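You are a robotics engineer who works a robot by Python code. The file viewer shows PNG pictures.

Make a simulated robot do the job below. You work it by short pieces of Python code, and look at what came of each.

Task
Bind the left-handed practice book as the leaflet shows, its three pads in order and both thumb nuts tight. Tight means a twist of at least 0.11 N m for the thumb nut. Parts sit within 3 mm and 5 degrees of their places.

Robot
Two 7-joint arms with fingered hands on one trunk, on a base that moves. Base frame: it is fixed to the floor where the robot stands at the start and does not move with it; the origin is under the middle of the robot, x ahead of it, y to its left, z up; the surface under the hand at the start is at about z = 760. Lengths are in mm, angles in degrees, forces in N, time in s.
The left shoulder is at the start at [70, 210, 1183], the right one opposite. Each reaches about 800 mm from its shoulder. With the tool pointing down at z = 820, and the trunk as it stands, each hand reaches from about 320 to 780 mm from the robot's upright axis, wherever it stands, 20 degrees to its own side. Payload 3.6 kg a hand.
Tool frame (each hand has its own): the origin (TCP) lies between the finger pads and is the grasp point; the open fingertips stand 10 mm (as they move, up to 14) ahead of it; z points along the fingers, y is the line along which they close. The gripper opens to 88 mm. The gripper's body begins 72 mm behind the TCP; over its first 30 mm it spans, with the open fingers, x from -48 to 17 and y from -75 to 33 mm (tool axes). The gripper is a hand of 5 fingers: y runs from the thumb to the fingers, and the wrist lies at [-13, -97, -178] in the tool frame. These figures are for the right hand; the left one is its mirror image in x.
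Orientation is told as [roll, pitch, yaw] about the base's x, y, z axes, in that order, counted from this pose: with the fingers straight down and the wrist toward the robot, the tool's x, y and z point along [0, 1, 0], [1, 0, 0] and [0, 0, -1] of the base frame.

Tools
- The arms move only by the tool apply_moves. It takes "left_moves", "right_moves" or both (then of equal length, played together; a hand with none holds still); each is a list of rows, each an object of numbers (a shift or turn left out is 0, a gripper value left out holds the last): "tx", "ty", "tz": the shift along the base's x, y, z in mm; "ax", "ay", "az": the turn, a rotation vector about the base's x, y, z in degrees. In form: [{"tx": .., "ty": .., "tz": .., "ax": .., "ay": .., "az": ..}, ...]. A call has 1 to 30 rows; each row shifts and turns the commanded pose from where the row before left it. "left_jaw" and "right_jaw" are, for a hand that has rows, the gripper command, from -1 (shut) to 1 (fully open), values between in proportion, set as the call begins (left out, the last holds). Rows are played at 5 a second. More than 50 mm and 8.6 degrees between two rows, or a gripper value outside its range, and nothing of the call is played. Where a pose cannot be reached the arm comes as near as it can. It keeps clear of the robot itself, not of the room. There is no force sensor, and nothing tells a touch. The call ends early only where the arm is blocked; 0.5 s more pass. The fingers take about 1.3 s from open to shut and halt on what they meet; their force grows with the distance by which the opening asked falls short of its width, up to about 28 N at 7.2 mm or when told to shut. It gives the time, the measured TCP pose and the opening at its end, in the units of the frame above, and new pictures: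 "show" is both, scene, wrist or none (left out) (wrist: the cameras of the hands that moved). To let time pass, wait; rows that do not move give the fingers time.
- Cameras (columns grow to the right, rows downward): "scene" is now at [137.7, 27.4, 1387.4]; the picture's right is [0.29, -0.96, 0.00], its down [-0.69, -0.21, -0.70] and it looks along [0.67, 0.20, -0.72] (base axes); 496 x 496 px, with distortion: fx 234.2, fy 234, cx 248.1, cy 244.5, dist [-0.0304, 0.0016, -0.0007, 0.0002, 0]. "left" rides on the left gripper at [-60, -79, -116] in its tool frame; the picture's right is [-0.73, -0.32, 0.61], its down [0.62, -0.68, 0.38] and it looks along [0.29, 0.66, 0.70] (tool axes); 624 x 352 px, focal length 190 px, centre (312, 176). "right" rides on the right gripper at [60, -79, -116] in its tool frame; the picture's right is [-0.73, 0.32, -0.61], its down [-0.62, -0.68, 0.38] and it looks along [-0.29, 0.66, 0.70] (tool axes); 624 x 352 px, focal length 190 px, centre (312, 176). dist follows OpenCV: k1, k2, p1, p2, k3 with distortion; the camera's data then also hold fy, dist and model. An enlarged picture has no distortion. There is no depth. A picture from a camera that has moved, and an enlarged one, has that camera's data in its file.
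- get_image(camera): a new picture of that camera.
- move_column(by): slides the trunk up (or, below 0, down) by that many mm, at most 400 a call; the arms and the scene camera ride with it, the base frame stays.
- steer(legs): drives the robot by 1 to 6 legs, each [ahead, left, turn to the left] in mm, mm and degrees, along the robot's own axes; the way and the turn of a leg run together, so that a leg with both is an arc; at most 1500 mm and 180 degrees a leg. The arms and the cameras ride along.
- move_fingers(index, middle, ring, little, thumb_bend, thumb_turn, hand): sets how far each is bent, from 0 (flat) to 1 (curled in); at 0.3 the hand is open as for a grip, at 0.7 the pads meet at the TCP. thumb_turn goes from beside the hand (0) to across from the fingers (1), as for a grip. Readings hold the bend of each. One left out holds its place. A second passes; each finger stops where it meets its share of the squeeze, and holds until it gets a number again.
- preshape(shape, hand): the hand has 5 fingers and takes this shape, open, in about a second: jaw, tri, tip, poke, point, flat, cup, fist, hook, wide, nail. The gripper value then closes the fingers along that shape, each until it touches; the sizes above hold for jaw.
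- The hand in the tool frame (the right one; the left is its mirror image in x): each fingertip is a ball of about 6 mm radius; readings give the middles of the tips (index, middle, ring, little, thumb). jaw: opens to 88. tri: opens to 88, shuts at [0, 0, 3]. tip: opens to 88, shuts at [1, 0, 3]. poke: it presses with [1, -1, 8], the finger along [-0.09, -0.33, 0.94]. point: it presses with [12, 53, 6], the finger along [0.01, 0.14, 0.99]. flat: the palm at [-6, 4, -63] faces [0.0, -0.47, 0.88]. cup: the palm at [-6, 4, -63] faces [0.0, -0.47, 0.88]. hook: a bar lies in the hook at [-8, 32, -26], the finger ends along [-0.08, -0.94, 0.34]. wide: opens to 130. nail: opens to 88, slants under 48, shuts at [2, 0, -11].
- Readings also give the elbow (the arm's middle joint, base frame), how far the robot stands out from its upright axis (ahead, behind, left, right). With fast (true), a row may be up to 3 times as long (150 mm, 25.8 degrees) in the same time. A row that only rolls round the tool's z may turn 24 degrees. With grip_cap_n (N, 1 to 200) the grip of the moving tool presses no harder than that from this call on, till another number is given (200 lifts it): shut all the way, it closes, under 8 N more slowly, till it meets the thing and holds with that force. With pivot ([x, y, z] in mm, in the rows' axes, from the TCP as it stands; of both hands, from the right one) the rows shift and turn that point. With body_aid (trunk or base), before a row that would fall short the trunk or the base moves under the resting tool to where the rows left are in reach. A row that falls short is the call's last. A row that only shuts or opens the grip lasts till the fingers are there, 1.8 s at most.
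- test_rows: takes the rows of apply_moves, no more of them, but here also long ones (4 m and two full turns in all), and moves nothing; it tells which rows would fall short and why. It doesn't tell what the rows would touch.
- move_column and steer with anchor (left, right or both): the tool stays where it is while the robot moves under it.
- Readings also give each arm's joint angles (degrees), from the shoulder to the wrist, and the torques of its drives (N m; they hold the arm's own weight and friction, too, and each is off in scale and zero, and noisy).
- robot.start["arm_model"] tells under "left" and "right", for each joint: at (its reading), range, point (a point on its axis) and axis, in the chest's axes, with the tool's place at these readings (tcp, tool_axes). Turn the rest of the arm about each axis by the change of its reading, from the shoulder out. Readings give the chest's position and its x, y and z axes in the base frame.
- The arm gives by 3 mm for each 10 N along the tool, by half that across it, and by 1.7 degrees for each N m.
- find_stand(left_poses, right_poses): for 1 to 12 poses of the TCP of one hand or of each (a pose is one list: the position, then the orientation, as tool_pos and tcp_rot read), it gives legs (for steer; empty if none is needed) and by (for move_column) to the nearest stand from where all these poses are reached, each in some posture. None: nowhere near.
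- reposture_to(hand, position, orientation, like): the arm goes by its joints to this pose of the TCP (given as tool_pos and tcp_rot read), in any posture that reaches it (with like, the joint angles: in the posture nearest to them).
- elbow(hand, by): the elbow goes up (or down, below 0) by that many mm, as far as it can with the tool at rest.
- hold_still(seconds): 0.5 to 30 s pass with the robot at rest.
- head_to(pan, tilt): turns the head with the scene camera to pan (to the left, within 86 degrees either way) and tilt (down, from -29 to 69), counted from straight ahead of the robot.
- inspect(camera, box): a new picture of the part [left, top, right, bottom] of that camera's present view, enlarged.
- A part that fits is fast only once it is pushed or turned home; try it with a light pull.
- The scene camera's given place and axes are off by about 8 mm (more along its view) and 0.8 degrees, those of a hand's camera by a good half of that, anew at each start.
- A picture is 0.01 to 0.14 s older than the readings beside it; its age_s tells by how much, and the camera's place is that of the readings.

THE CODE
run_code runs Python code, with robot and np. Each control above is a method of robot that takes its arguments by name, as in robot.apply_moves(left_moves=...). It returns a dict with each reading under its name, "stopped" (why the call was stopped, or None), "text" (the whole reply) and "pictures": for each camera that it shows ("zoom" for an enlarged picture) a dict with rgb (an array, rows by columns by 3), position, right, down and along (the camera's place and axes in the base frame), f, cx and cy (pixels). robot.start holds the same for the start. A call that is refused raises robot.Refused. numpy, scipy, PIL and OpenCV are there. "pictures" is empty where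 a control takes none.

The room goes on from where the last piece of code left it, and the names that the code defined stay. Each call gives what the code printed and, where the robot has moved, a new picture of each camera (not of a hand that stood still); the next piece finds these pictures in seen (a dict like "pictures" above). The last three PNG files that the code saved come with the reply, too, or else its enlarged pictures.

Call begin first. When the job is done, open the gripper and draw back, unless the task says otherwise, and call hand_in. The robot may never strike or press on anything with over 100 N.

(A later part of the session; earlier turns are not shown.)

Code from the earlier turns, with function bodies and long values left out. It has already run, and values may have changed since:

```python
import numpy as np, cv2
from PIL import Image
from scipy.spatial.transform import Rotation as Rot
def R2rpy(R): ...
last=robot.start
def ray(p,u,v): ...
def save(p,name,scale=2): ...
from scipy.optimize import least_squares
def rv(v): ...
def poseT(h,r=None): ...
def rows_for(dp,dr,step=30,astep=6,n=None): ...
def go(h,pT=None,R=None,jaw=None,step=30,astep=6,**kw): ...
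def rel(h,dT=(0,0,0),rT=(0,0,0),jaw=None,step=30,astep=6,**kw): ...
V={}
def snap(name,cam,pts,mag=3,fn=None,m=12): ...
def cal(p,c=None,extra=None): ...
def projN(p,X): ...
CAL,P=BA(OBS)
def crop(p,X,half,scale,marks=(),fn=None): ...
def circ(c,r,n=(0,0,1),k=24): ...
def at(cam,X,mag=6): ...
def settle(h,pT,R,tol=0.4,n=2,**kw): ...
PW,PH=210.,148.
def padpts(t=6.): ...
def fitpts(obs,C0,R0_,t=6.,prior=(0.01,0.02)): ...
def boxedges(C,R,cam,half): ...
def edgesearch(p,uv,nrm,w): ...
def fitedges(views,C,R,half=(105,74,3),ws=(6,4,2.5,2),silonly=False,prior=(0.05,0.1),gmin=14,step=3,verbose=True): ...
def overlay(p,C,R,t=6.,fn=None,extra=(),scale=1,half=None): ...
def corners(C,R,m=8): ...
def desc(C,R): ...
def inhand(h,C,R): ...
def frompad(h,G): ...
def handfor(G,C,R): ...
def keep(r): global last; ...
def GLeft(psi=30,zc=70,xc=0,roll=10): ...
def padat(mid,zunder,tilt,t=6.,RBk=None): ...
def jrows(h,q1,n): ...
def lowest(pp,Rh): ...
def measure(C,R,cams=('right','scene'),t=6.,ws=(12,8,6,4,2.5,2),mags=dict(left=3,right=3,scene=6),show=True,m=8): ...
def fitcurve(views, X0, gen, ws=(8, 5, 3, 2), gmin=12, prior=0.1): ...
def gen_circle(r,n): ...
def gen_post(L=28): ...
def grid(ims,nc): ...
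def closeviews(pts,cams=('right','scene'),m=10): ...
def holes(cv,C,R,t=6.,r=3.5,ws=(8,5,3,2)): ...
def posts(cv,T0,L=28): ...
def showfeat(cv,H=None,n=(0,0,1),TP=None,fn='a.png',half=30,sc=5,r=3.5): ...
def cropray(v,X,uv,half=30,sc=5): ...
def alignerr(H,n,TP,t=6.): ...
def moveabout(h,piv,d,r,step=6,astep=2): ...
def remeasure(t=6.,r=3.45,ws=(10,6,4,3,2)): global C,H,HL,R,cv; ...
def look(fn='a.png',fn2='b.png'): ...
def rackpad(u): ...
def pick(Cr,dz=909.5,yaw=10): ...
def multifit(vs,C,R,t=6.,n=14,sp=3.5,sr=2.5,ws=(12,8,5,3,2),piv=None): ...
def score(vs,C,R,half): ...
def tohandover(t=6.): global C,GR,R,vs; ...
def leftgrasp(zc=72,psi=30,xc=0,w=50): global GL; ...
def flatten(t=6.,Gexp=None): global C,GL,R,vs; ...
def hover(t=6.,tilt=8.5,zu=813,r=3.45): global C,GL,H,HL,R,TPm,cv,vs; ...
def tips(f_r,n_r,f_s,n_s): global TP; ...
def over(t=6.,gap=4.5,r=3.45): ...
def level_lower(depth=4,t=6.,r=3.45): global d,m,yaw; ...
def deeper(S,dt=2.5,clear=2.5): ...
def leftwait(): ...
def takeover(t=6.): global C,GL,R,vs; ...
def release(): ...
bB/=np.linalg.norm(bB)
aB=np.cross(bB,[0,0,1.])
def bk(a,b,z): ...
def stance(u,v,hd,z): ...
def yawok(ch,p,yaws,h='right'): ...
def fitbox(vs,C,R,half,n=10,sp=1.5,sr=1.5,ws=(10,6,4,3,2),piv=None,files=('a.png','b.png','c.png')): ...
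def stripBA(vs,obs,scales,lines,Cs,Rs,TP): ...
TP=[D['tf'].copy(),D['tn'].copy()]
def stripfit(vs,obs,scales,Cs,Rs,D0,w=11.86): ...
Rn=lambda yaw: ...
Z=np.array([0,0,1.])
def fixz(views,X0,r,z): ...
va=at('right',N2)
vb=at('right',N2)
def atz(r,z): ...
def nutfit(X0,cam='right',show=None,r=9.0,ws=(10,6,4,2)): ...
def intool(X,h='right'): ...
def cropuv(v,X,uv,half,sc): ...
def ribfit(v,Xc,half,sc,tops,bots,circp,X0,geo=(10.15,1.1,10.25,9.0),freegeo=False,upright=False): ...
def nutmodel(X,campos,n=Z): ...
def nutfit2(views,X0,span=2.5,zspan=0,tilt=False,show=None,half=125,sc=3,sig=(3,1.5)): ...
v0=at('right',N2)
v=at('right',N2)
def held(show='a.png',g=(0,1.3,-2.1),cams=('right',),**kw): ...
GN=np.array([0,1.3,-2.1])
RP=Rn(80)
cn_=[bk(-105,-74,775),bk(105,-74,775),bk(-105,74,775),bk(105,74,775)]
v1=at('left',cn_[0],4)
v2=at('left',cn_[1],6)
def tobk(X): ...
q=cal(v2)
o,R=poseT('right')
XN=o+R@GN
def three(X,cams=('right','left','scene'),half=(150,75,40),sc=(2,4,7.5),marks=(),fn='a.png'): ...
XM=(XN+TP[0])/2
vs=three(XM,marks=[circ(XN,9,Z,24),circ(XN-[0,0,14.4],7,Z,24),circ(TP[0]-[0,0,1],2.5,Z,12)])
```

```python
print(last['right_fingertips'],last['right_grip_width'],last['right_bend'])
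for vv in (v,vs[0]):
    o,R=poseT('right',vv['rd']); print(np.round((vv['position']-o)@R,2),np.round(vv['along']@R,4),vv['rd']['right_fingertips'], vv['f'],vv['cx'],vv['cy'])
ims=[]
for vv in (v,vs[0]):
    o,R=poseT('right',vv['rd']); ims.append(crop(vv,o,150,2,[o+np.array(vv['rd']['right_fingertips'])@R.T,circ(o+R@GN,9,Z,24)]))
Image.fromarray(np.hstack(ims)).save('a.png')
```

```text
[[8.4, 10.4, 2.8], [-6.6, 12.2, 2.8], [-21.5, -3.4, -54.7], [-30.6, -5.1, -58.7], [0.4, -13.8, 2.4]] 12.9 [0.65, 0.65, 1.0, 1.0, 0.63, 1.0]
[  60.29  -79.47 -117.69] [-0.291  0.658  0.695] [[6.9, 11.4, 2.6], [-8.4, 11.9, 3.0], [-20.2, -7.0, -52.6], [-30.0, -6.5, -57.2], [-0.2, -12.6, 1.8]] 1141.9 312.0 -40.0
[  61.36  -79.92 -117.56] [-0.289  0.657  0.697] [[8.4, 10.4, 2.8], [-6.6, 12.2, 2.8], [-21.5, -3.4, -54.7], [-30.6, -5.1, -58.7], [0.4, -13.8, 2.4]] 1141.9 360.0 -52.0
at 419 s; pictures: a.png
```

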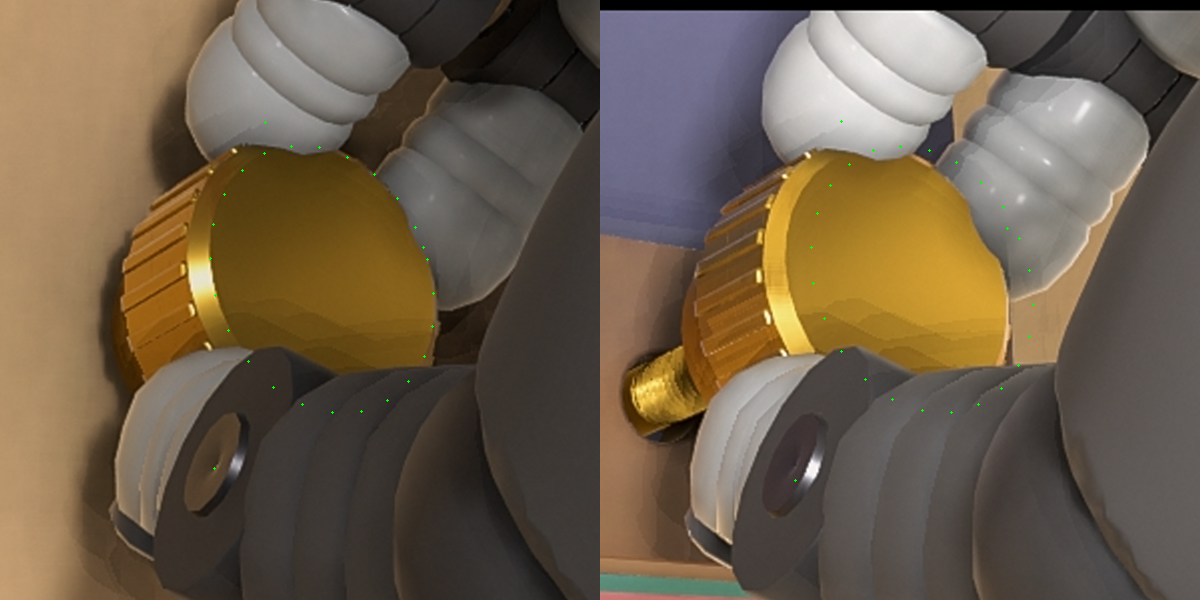

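```python
cs_=[];Rs_=[]
for vv in list(V.values())+[va,vb,v0,v,vs[0]]:
    if vv['cam']=='right':
        o,R=poseT('right',vv['rd']); cs_.append((vv['position']-o)@R); Rs_.append(R.T@np.array([vv['right'],vv['down'],vv['along']]).T)
print(np.round(cs_,1)); C0=np.mean(cs_,0); RC0=Rot.from_matrix(Rs_).mean().as_matrix(); print(C0,np.std(cs_,0))
print(np.round([np.degrees(Rot.from_matrix(RC0.T@r_).as_rotvec()) for r_ in Rs_],2))
print(CAL)
def camtool(vv):
    Rc=np.array([vv['right'],vv['down'],vv['along']]).T; R=Rot.from_matrix(Rc@RC0.T).as_matrix(); return vv['position']-R@C0,R
for vv in (v,vs[0]): print(camtool(vv)[0],poseT('right',vv['rd'])[0])
crop(vs[1],XM,75,7,[],'b.png'); crop(vs[0],XM,150,3.5,[],'a.png');crop(vs[2],XM,40,12,[],'c.png');
```

```text
[[  59.3  -77.6 -116.3]
 [  61.9  -78.  -116.7]
 [  60.1  -77.7 -115.4]
 [  60.3  -78.8 -115.4]
 [  61.2  -80.1 -116.6]
 [  61.9  -79.8 -115.9]
 [  59.7  -79.9 -115.5]
 [  59.7  -77.1 -115. ]
 [  60.7  -77.8 -116. ]
 [  58.2  -78.5 -116.5]
 [  59.7  -79.5 -116.9]
 [  60.4  -79.4 -117.7]
 [  60.3  -79.5 -117.7]
 [  61.4  -79.9 -117.6]]
[  60.34   -78.822 -116.364] [0.989 1.005 0.858]
[[ 0.06 -0.06  0.15]
 [-0.06 -0.07 -0.  ]
 [ 0.06 -0.02 -0.08]
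 [ 0.1   0.04 -0.04]
 [-0.11 -0.01  0.01]
 [-0.01  0.03 -0.  ]
 [-0.01  0.03  0.01]
 [-0.07  0.05  0.14]
 [-0.04  0.08 -0.12]
 [-0.06 -0.05 -0.04]
 [ 0.13 -0.07  0.03]
 [ 0.    0.06  0.01]
 [ 0.01  0.06  0.01]
 [-0.02 -0.07 -0.07]]
{'scene': array([ 5.627, -0.731,  9.786, -0.714,  0.581, -0.111]), 'left': array([-0.794, -1.298,  2.787, -0.477, -0.15 ,  0.044]), 'right': array([ 6.096,  2.292,  0.718, -0.184, -0.087, -0.331])}
[ 701.071 -216.44   785.223] [ 701.079 -215.839  783.8  ]
[784.558 157.379 823.993] [785.853 158.353 822.9  ]
at 419 s; pictures: b.png, a.png, c.png
```

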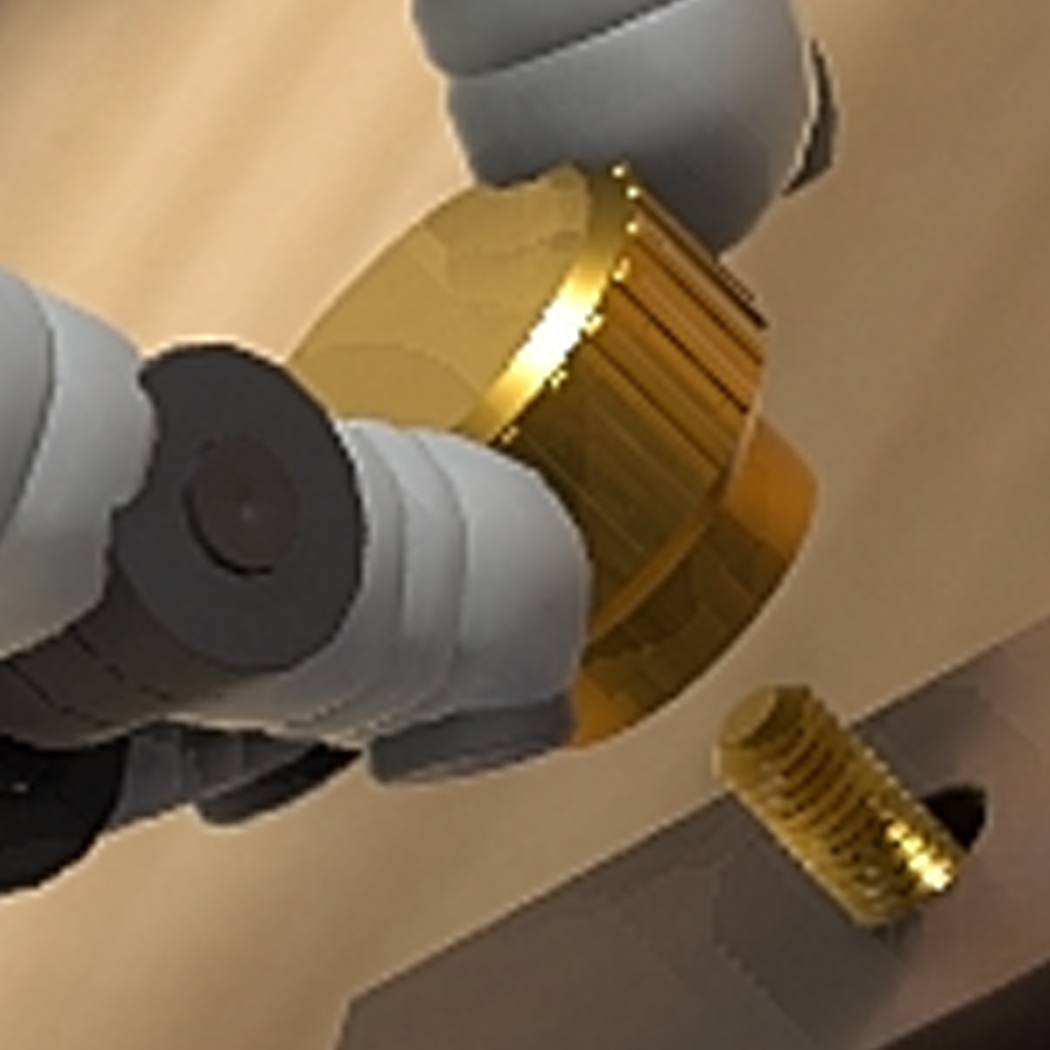

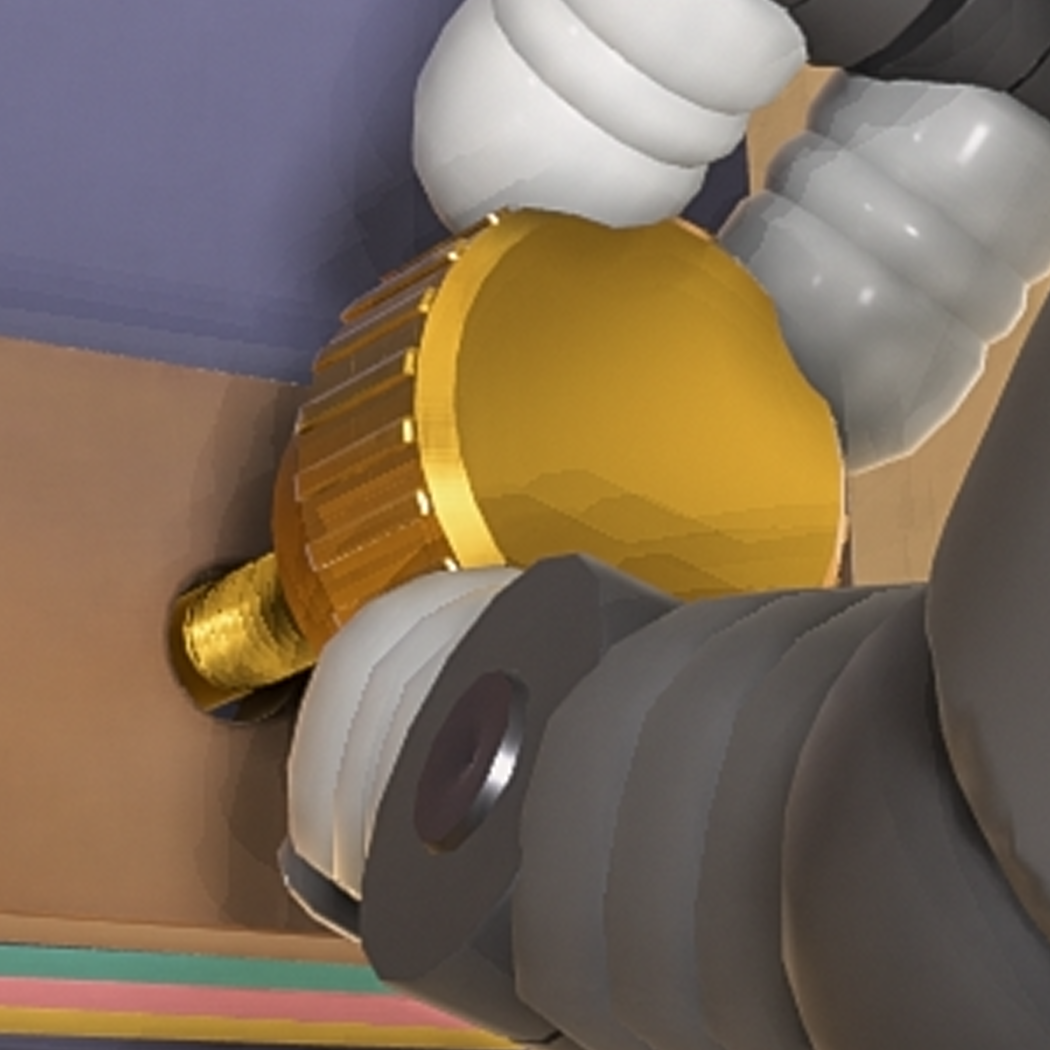

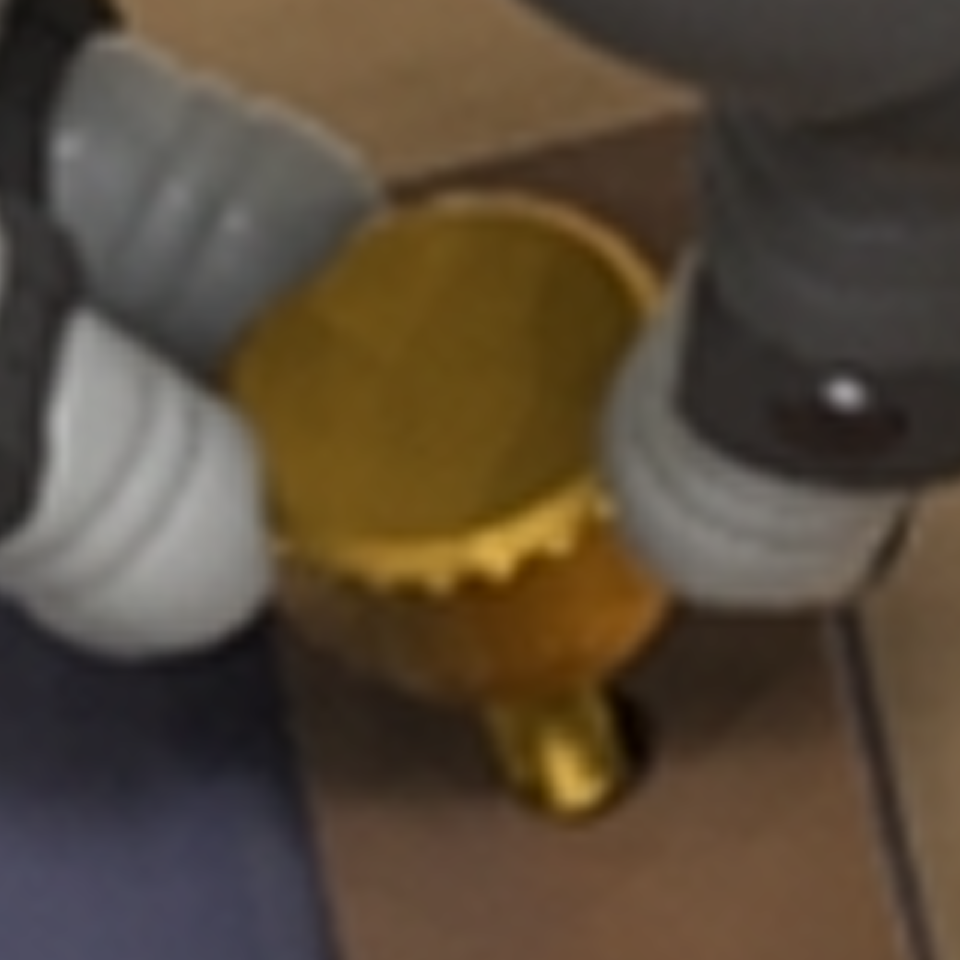

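```python
def nutBA(obs,XN0,XP0,neck=(7.0,14.4),freeneck=False,tiltprior=0.02):
    # obs: list of (view,Xc,half,sc,dict)
    O=[(cal(v),{k:cropuv(v,Xc,p,half,sc) for k,p in d.items()}) for v,Xc,half,sc,d in obs]
    aa=np.radians(np.arange(0,360,1.5))
    def f(x):
        XN=x[:3]; Rr=rv([x[3],x[4],0]); XP=x[5:8]; nk=x[8:10] if freeneck else neck; res=[x[3:5]*tiltprior,0.05*(XP-XP0),0.5*(x[8:10]-neck)]
        for i,(q,d) in enumerate(O):
            off=x[10+2*i:12+2*i]; mm=np.linalg.norm(XN-q['position'])/q['f']; res.append(off*mm*0.08)
            for k,(r,dz) in dict(top=(9,0),rim=(10,1.2),rib=(10,1.7),bot=(10.1,9.2),neck=nk).items():
                if k in d:
                    c=projN(q,XN+np.stack([r*np.cos(aa),r*np.sin(aa),-dz+0*aa],1)@Rr.T)
                    for u in d[k]+off:
                        j=np.argmin(((c-u)**2).sum(1)); t=c[(j+1)%len(c)]-c[j-1]; t/=np.linalg.norm(t); res.append([((u-c[j])@[-t[1],t[0]])*0.5])
            for u in d.get('side',[]):
                o,dd=ray(q,*(u+off)); w=np.cross(dd,Z); w/=np.linalg.norm(w); res.append([(abs((o-XP)@w)-2.47)/mm*0.5])
            for u in d.get('tip',[]): res.append((projN(q,XP)[0]-u-off)*0.7)
        return np.concatenate(res)
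    s=least_squares(f,np.r_[XN0,0,0,XP0,neck,np.zeros(2*len(O))],loss='soft_l1',diff_step=None); x=s.x
    n=rv([x[3],x[4],0])@Z; nb=x[:3]-(x[9] if freeneck else neck[1])*n
    print('nut top',np.round(x[:3],1),'tilt',np.round(x[3:5],1),'post',np.round(x[5:8],1),'neck',np.round(x[8:10],1),'bottom-post',np.round(nb-x[5:8],2),'rms %.2f'%np.sqrt(np.mean(s.fun**2)),np.round(x[10:],1))
    return x,nb-x[5:8]
dl=dict(top=[(330,310),(400,237),(460,197),(585,240),(545,310),(490,390)],rib=[(618,170),(632,190),(632,227),(620,270),(593,322),(557,378),(510,433)],bot=[(766,325),(765,375),(748,440),(715,497),(660,565),(600,615)],neck=[(818,490),(805,545),(760,612),(690,685),(620,730),(580,746)],tip=[(750,715)],side=[(716,770),(790,850),(860,920),(810,690),(880,770),(955,860)])
dr=dict(rib=[(408,432),(422,502),(451,565),(410,363),(427,300),(455,255),(494,217)],bot=[(297,492),(308,565),(297,425),(315,365),(343,316)],top=[(457,400),(470,480),(500,550),(470,310),(520,235),(843,500),(835,430),(720,240)],neck=[(273,520),(280,470),(283,590),(305,640)],side=[(215,590),(270,555),(240,690),(312,665)])
ds=dict(top=[(490,208),(600,255),(400,215),(235,385),(290,510),(400,540),(520,510)],side=[(485,710),(520,790),(605,690),(625,770)])
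x,d=nutBA([(vs[0],XM,150,3.5,dr),(vs[1],XM,75,7,dl),(vs[2],XM,40,12,ds)],XN+[-2,-2,-1],TP[0],freeneck=True)
x,d=nutBA([(vs[0],XM,150,3.5,dr),(vs[1],XM,75,7,dl)],XN+[-2,-2,-1],TP[0],freeneck=True)
N_=lambda x,r,dz: x[:3]+circ([0,0,-dz],r,Z,36)@rv([x[3],x[4],0]).T
print(R2rpy(poseT('right')[1]))
```

```text
nut top [784.7 156.6 823. ] tilt [-2.6  1.4] post [785.4 156.4 801.9] neck [ 7.5 15. ] bottom-post [-1.03 -0.49  6.23] rms 0.30 [-9.5 18.8  0.6 -5.9  4.4  1. ]
nut top [785.  156.4 823. ] tilt [-2.6  1.3] post [785.7 156.1 801.8] neck [ 7.5 15. ] bottom-post [-1.05 -0.47  6.25] rms 0.32 [-8.4 21.3  0.3 -6.2]
[-0.   0.1 80. ]
at 419 s; pictures: none, as the robot has not moved
```

```python
o,R=poseT('right'); nb=np.array([784.4,156.0,808.1])
o_c=nb+[0,0,15]-R@GN   # hand position consistent with that nut position
rT=np.array([2.6,-1.4,0]); dT=np.array([1.0,0.5,-3.5])+rv(rT)@(o_c-nb)-(o_c-nb)
rel('right',dT,rT,step=2,astep=1.5); print(dT,poseT('right')[0])
XM=np.array([785.4,156.4,810.])
vs=[at(c,XM) for c in ('right','left','scene')]
crop(vs[1],XM,75,7,[],'b.png'); crop(vs[0],XM,150,3.5,[],'a.png');crop(vs[2],XM,40,12,[],'c.png');
```

```text
[ 0.686 -0.084 -3.581] [784.621 156.289 820.2  ]
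at 420 s; pictures: scene, right, b.png, a.png, c.png
```

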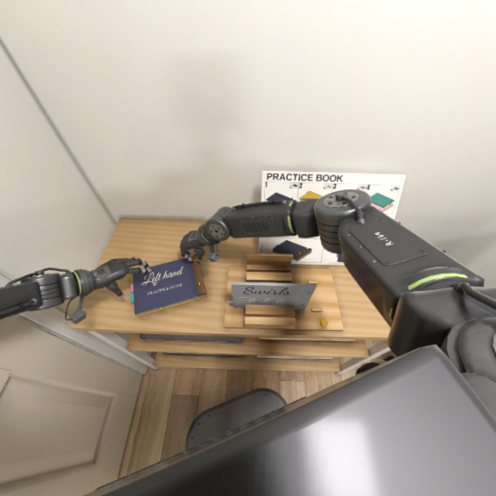

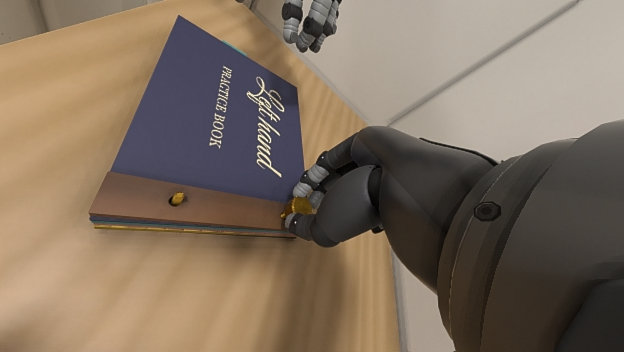

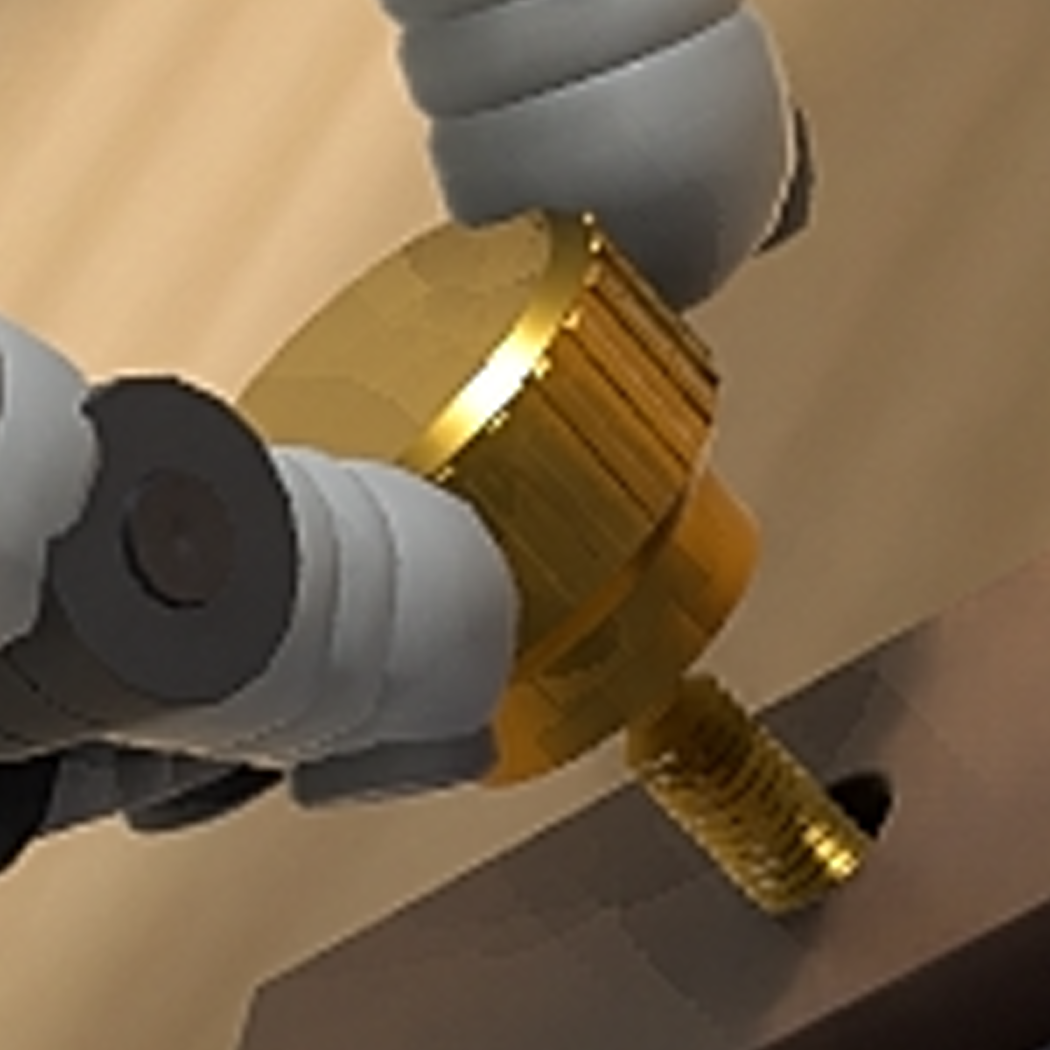

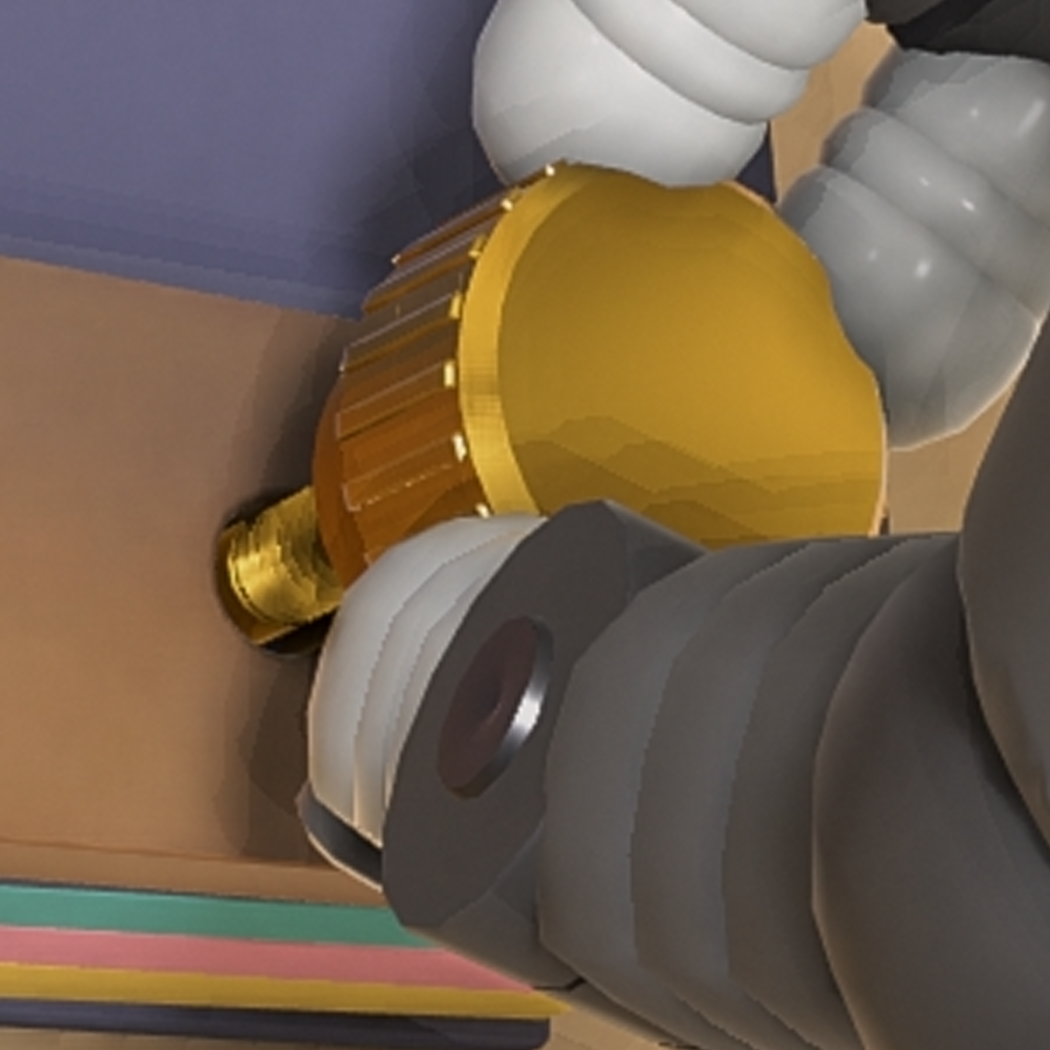

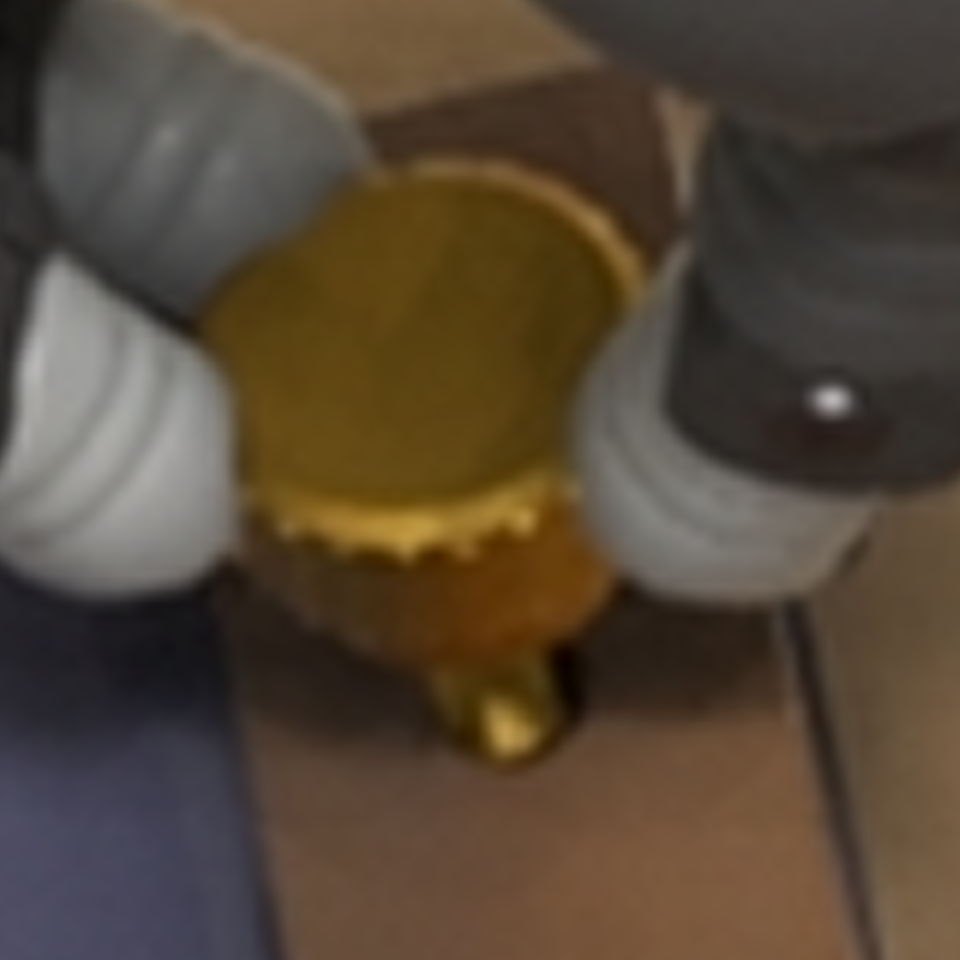

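```python
dl=dict(top=[(290,345),(360,275),(430,233),(545,265),(500,335),(430,422)],rib=[(588,217),(595,244),(590,278),(572,318),(541,367),(497,420),(443,473)],bot=[(718,380),(712,430),(690,485),(650,538),(590,600),(530,648)],neck=[(760,545),(745,595),(700,655),(620,730),(550,772),(495,786)],side=[(628,760),(690,835),(762,908),(720,685),(790,765),(860,850)])
dr=dict(rib=[(449,375),(459,446),(482,512),(456,304),(478,245),(508,203),(549,171)],bot=[(338,430),(346,497),(343,362),(364,303),(394,260)],top=[(498,360),(507,440),(530,500),(513,250),(570,182),(883,450),(878,380),(770,205)],neck=[(313,470),(322,410),(320,530),(338,580)],side=[(255,515),(308,487),(280,625),(338,603)])
ds=dict(top=[(440,172),(560,225),(350,190),(205,340),(270,475),(400,505),(520,478)],side=[(430,680),(460,745),(545,660),(565,720)])
x,d=nutBA([(vs[0],XM,150,3.5,dr),(vs[1],XM,75,7,dl),(vs[2],XM,40,12,ds)],np.array([785.4,156.4,819.5]),np.array([785.4,156.4,801.9]),neck=(7.5,15))
print(last['right_fingertips'],last['right_grip_width'],last['right_joint torques'])
print(R2rpy(poseT('right')[1]))
o,R=poseT('right')
for yw in (-40,-80,-100,-120,20,30):
    r=robot.test_rows(right_moves=rows_for(np.zeros(3),np.array([0,0,yw]),astep=8)); print(yw,r['text'].split('\n')[0])
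```

```text
nut top [786.2 157.3 818.4] tilt [2.6 0.5] post [785.8 158.5 801.9] neck [ 7.5 15. ] bottom-post [ 0.2  -0.51  1.5 ] rms 0.32 [-6.2 16.2  0.3  3.8  1.2  1.5]
[[6.4, 10.7, 2.3], [-7.3, 11.1, 3.5], [-21.5, -3.4, -54.7], [-30.6, -5.1, -58.7], [0.6, -13.8, 1.2]] 14.0 [14.93, 1.12, 5.01, 2.02, 0.22, 0.49, 0.02]
[-0.9 -2.8 80. ]
-40 every row is in reach
-80 every row is in reach
-100 every row is in reach
-120 every row is in reach
20 every row is in reach
30 every row is in reach
at 420 s; pictures: scene
```

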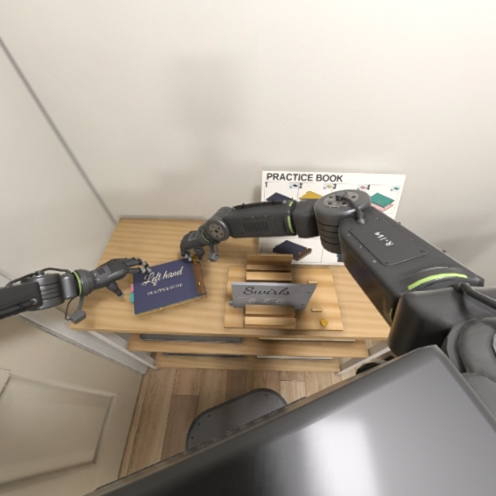

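```python
o,R=poseT('right'); nb=o+R@[0,1.3,13]
rT=np.array([-1.5,-0.4,0]); dT=np.array([-0.2,0.5,0])+rv(rT)@(o-nb)-(o-nb)
rel('right',dT,rT,step=2,astep=1.5)
vL0=at('left',XM)
rel('right',(0,0,-3.5),step=1.2); print(poseT('right')[0],last['right_fingertips'],last['right_grip_width'],last['right_joint torques'])
vs=[at(c,XM) for c in ('right','left','scene')]
Image.fromarray(np.hstack([crop(vL0,XM,75,5),crop(vs[1],XM,75,5)])).save('b.png'); Image.fromarray(np.hstack([crop(vs[0],XM,150,2.5),crop(vs[2],XM,37.5,10)])).save('a.png')
```

```text
[785.467 157.625 815.7  ] [[6.4, 10.7, 2.3], [-7.3, 11.1, 3.5], [-21.5, -3.4, -54.7], [-30.6, -5.1, -58.7], [0.0, -14.3, 2.0]] 14.4 [14.68, -0.16, 4.37, 0.69, -0.05, 0.48, 0.13]
at 422 s; pictures: scene, right, b.png, a.png
```

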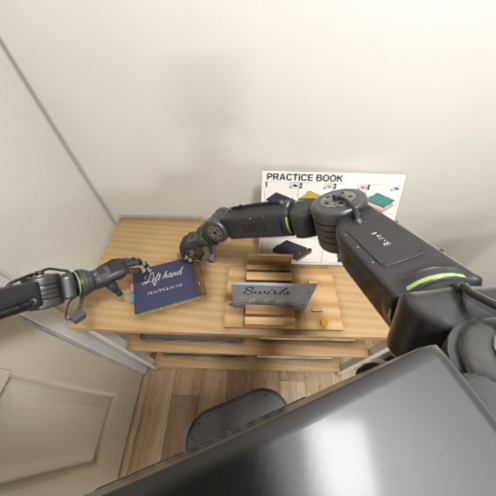

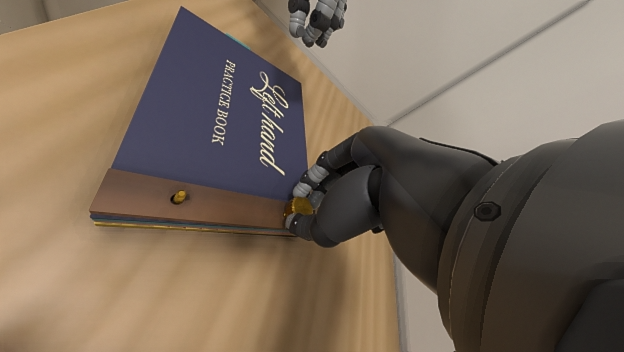

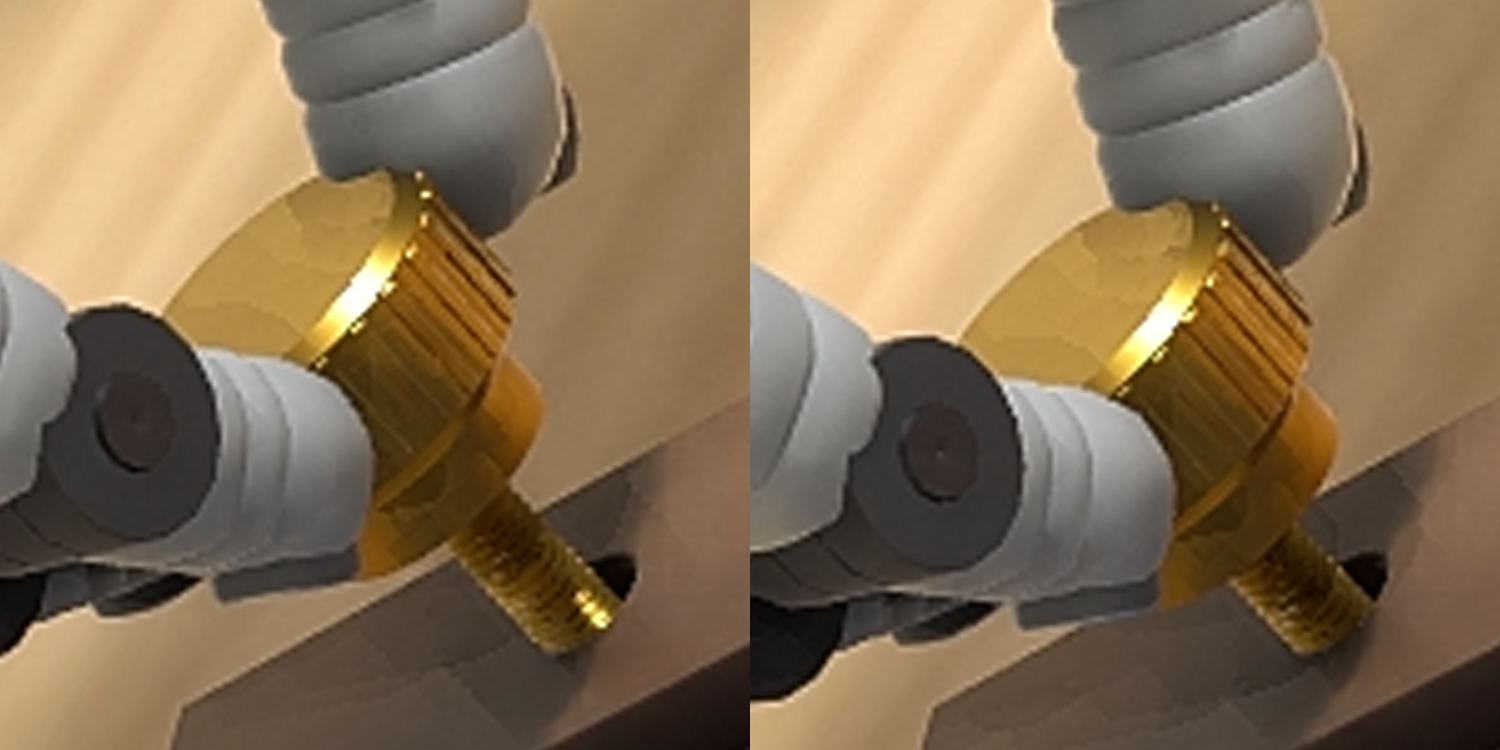

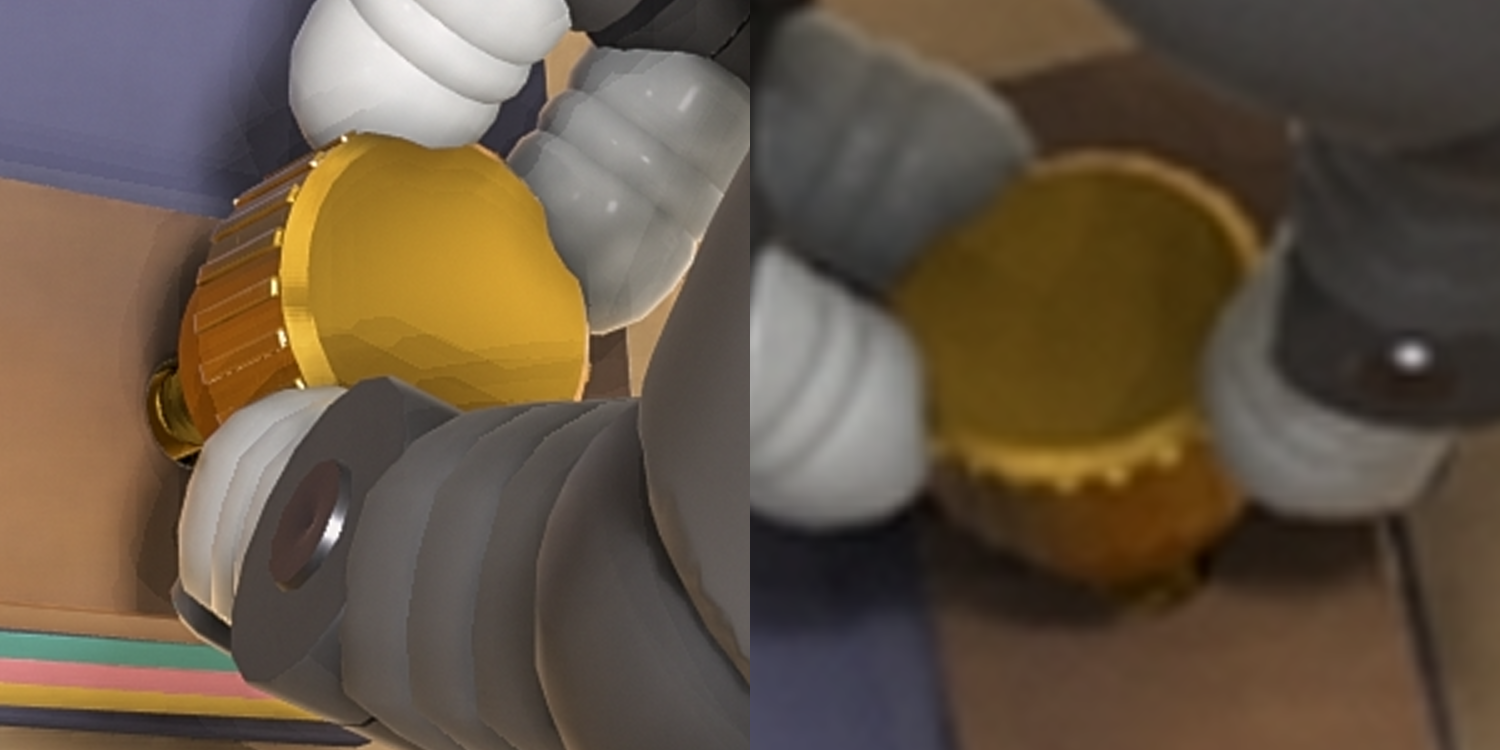

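```python
def patch(v,X,half,sc=3):   # by camera-fixed direction, not by pose
    return crop(v,X,half,sc)
def track(v0,v1,box,search=20):
    # box in v0 pixel coords; returns shift in px (corrected for crop origin)
    x0,y0,x1,y1=[int(round(t)) for t in box]; T=v0['rgb'][y0:y1,x0:x1].astype(np.float32)
    r=cv2.matchTemplate(v1['rgb'].astype(np.float32),T,cv2.TM_CCOEFF_NORMED)
    ex=np.array([x0+v1['cx']-v0['cx'],y0+v1['cy']-v0['cy']]); m=np.full(r.shape,-1,np.float32)
    a,b=int(ex[0]),int(ex[1]); sl=(slice(max(0,b-search),b+search+1),slice(max(0,a-search),a+search+1)); m[sl]=r[sl]
    j,i=np.unravel_index(np.argmax(m),m.shape); sub=lambda a,b,c: 0.5*(a-c)/(a-2*b+c)
    return np.array([i+sub(r[j,i-1],r[j,i],r[j,i+1]),j+sub(r[j-1,i],r[j,i],r[j+1,i])])-ex,r[j,i]
def cbox(v,X,half,sc,box):
    a=cropuv(v,X,[box[:2],box[2:]],half,sc); return a.ravel()
ref=vs[1]; bN=cbox(ref,XM,75,5,(400,200,600,480)); bF=cbox(ref,XM,75,5,(130,340,380,600))
q=cal(ref); dz=projN(q,XM-[0,0,1])[0]-projN(q,XM)[0]; print(dz)
def along(s): return np.round([s@dz/(dz@dz),(s[0]*dz[1]-s[1]*dz[0])/(dz@dz)],2)
print(along(track(ref,vL0,bN)[0]))
for i in range(3):
    rel('right',(0,0,-1.3)); v1=at('left',XM); a,ca=track(ref,v1,bN); b,cb=track(ref,v1,bF)
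    print(i,'nut',along(a),'%.2f'%ca,'finger',along(b),'%.2f'%cb,np.round(poseT('right')[0],1),last['right_joint torques'])
    if along(a)[0]<1.3*(i+1)-0.9: break
crop(v1,XM,75,6,[],'a.png');
```

```text
[2.35  2.478]
[-3.24 -0.86]
0 nut [ 1.28 -0.06] 0.94 finger [ 1.38 -0.06] 0.97 [784.5 159.2 815.4] [14.71, -0.32, 5.2, 1.05, 0.12, 0.42, 0.01]
1 nut [ 2.75 -0.47] 0.92 finger [ 2.95 -0.4 ] 0.98 [785.  156.7 813.7] [14.7, -0.45, 4.72, 0.76, 0.02, 0.51, 0.03]
2 nut [ 4.08 -0.09] 0.84 finger [4.94 0.06] 0.96 [785.3 157.  810.6] [15.75, 0.8, 4.62, -0.06, -0.14, 0.24, 0.03]
at 424 s; pictures: scene, right, a.png
```

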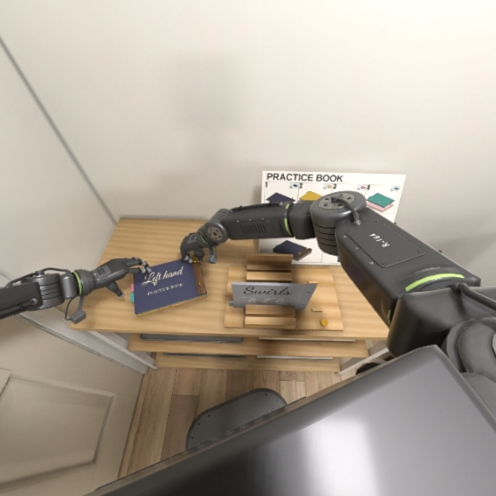

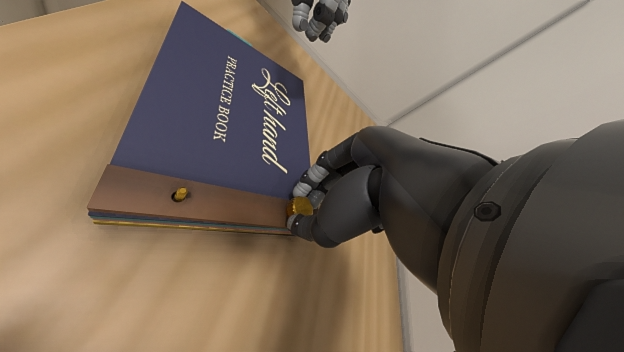

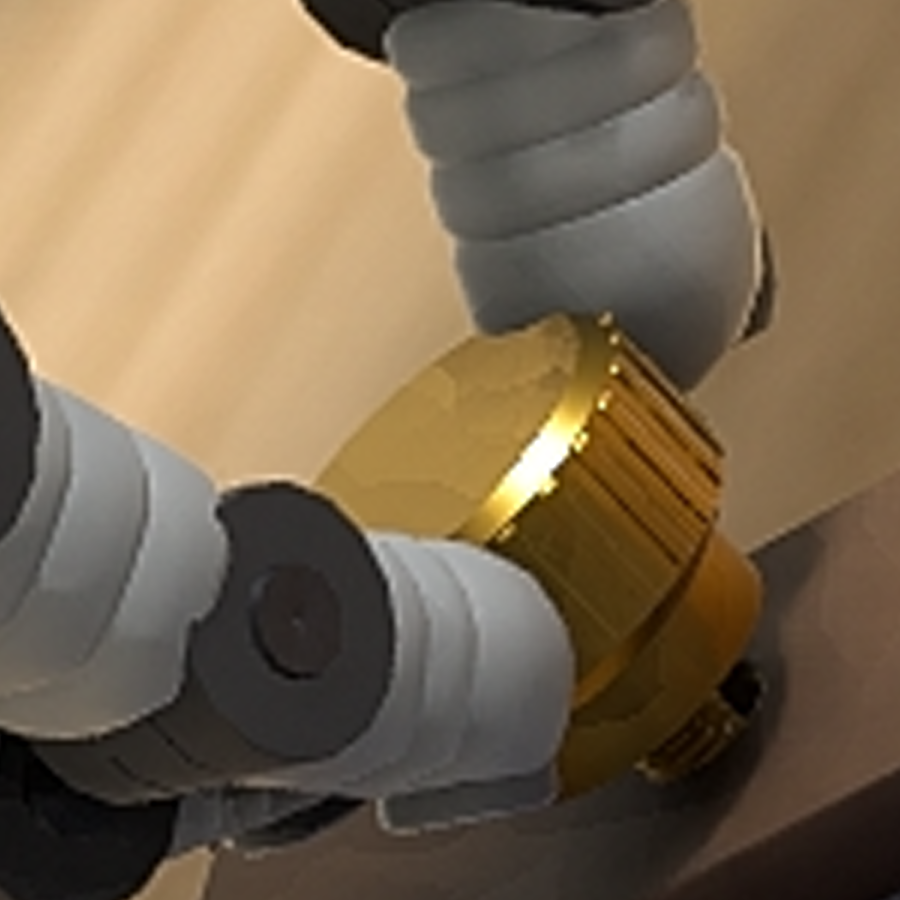

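```python
ref=v1; bN=cbox(ref,XM,75,6,(500,330,770,680)); bF=cbox(ref,XM,75,6,(220,500,520,800))
rel('right',(0,0,-1.2)); v1=at('left',XM); a,ca=track(ref,v1,bN); b,cb=track(ref,v1,bF)
print('nut',along(a),'%.2f'%ca,'finger',along(b),'%.2f'%cb,np.round(poseT('right')[0],1),last['right_joint torques'],last['right_fingertips'])
crop(v1,XM,75,6,[],'a.png');
vs=[at(c,XM) for c in ('right','scene')]
Image.fromarray(np.hstack([crop(vs[0],XM,150,2.5),crop(vs[1],XM,37.5,10)])).save('b.png')
```

```text
nut [ 1.93 -0.48] 0.90 finger [ 1.45 -0.6 ] 0.98 [783.9 157.2 810.7] [15.73, 1.23, 4.46, 0.6, -0.04, 0.46, 0.03] [[6.4, 10.7, 2.3], [-7.9, 11.8, 3.5], [-21.5, -3.4, -54.7], [-30.6, -5.1, -58.7], [-0.2, -14.4, 1.5]]
at 424 s; pictures: scene, a.png, b.png
```

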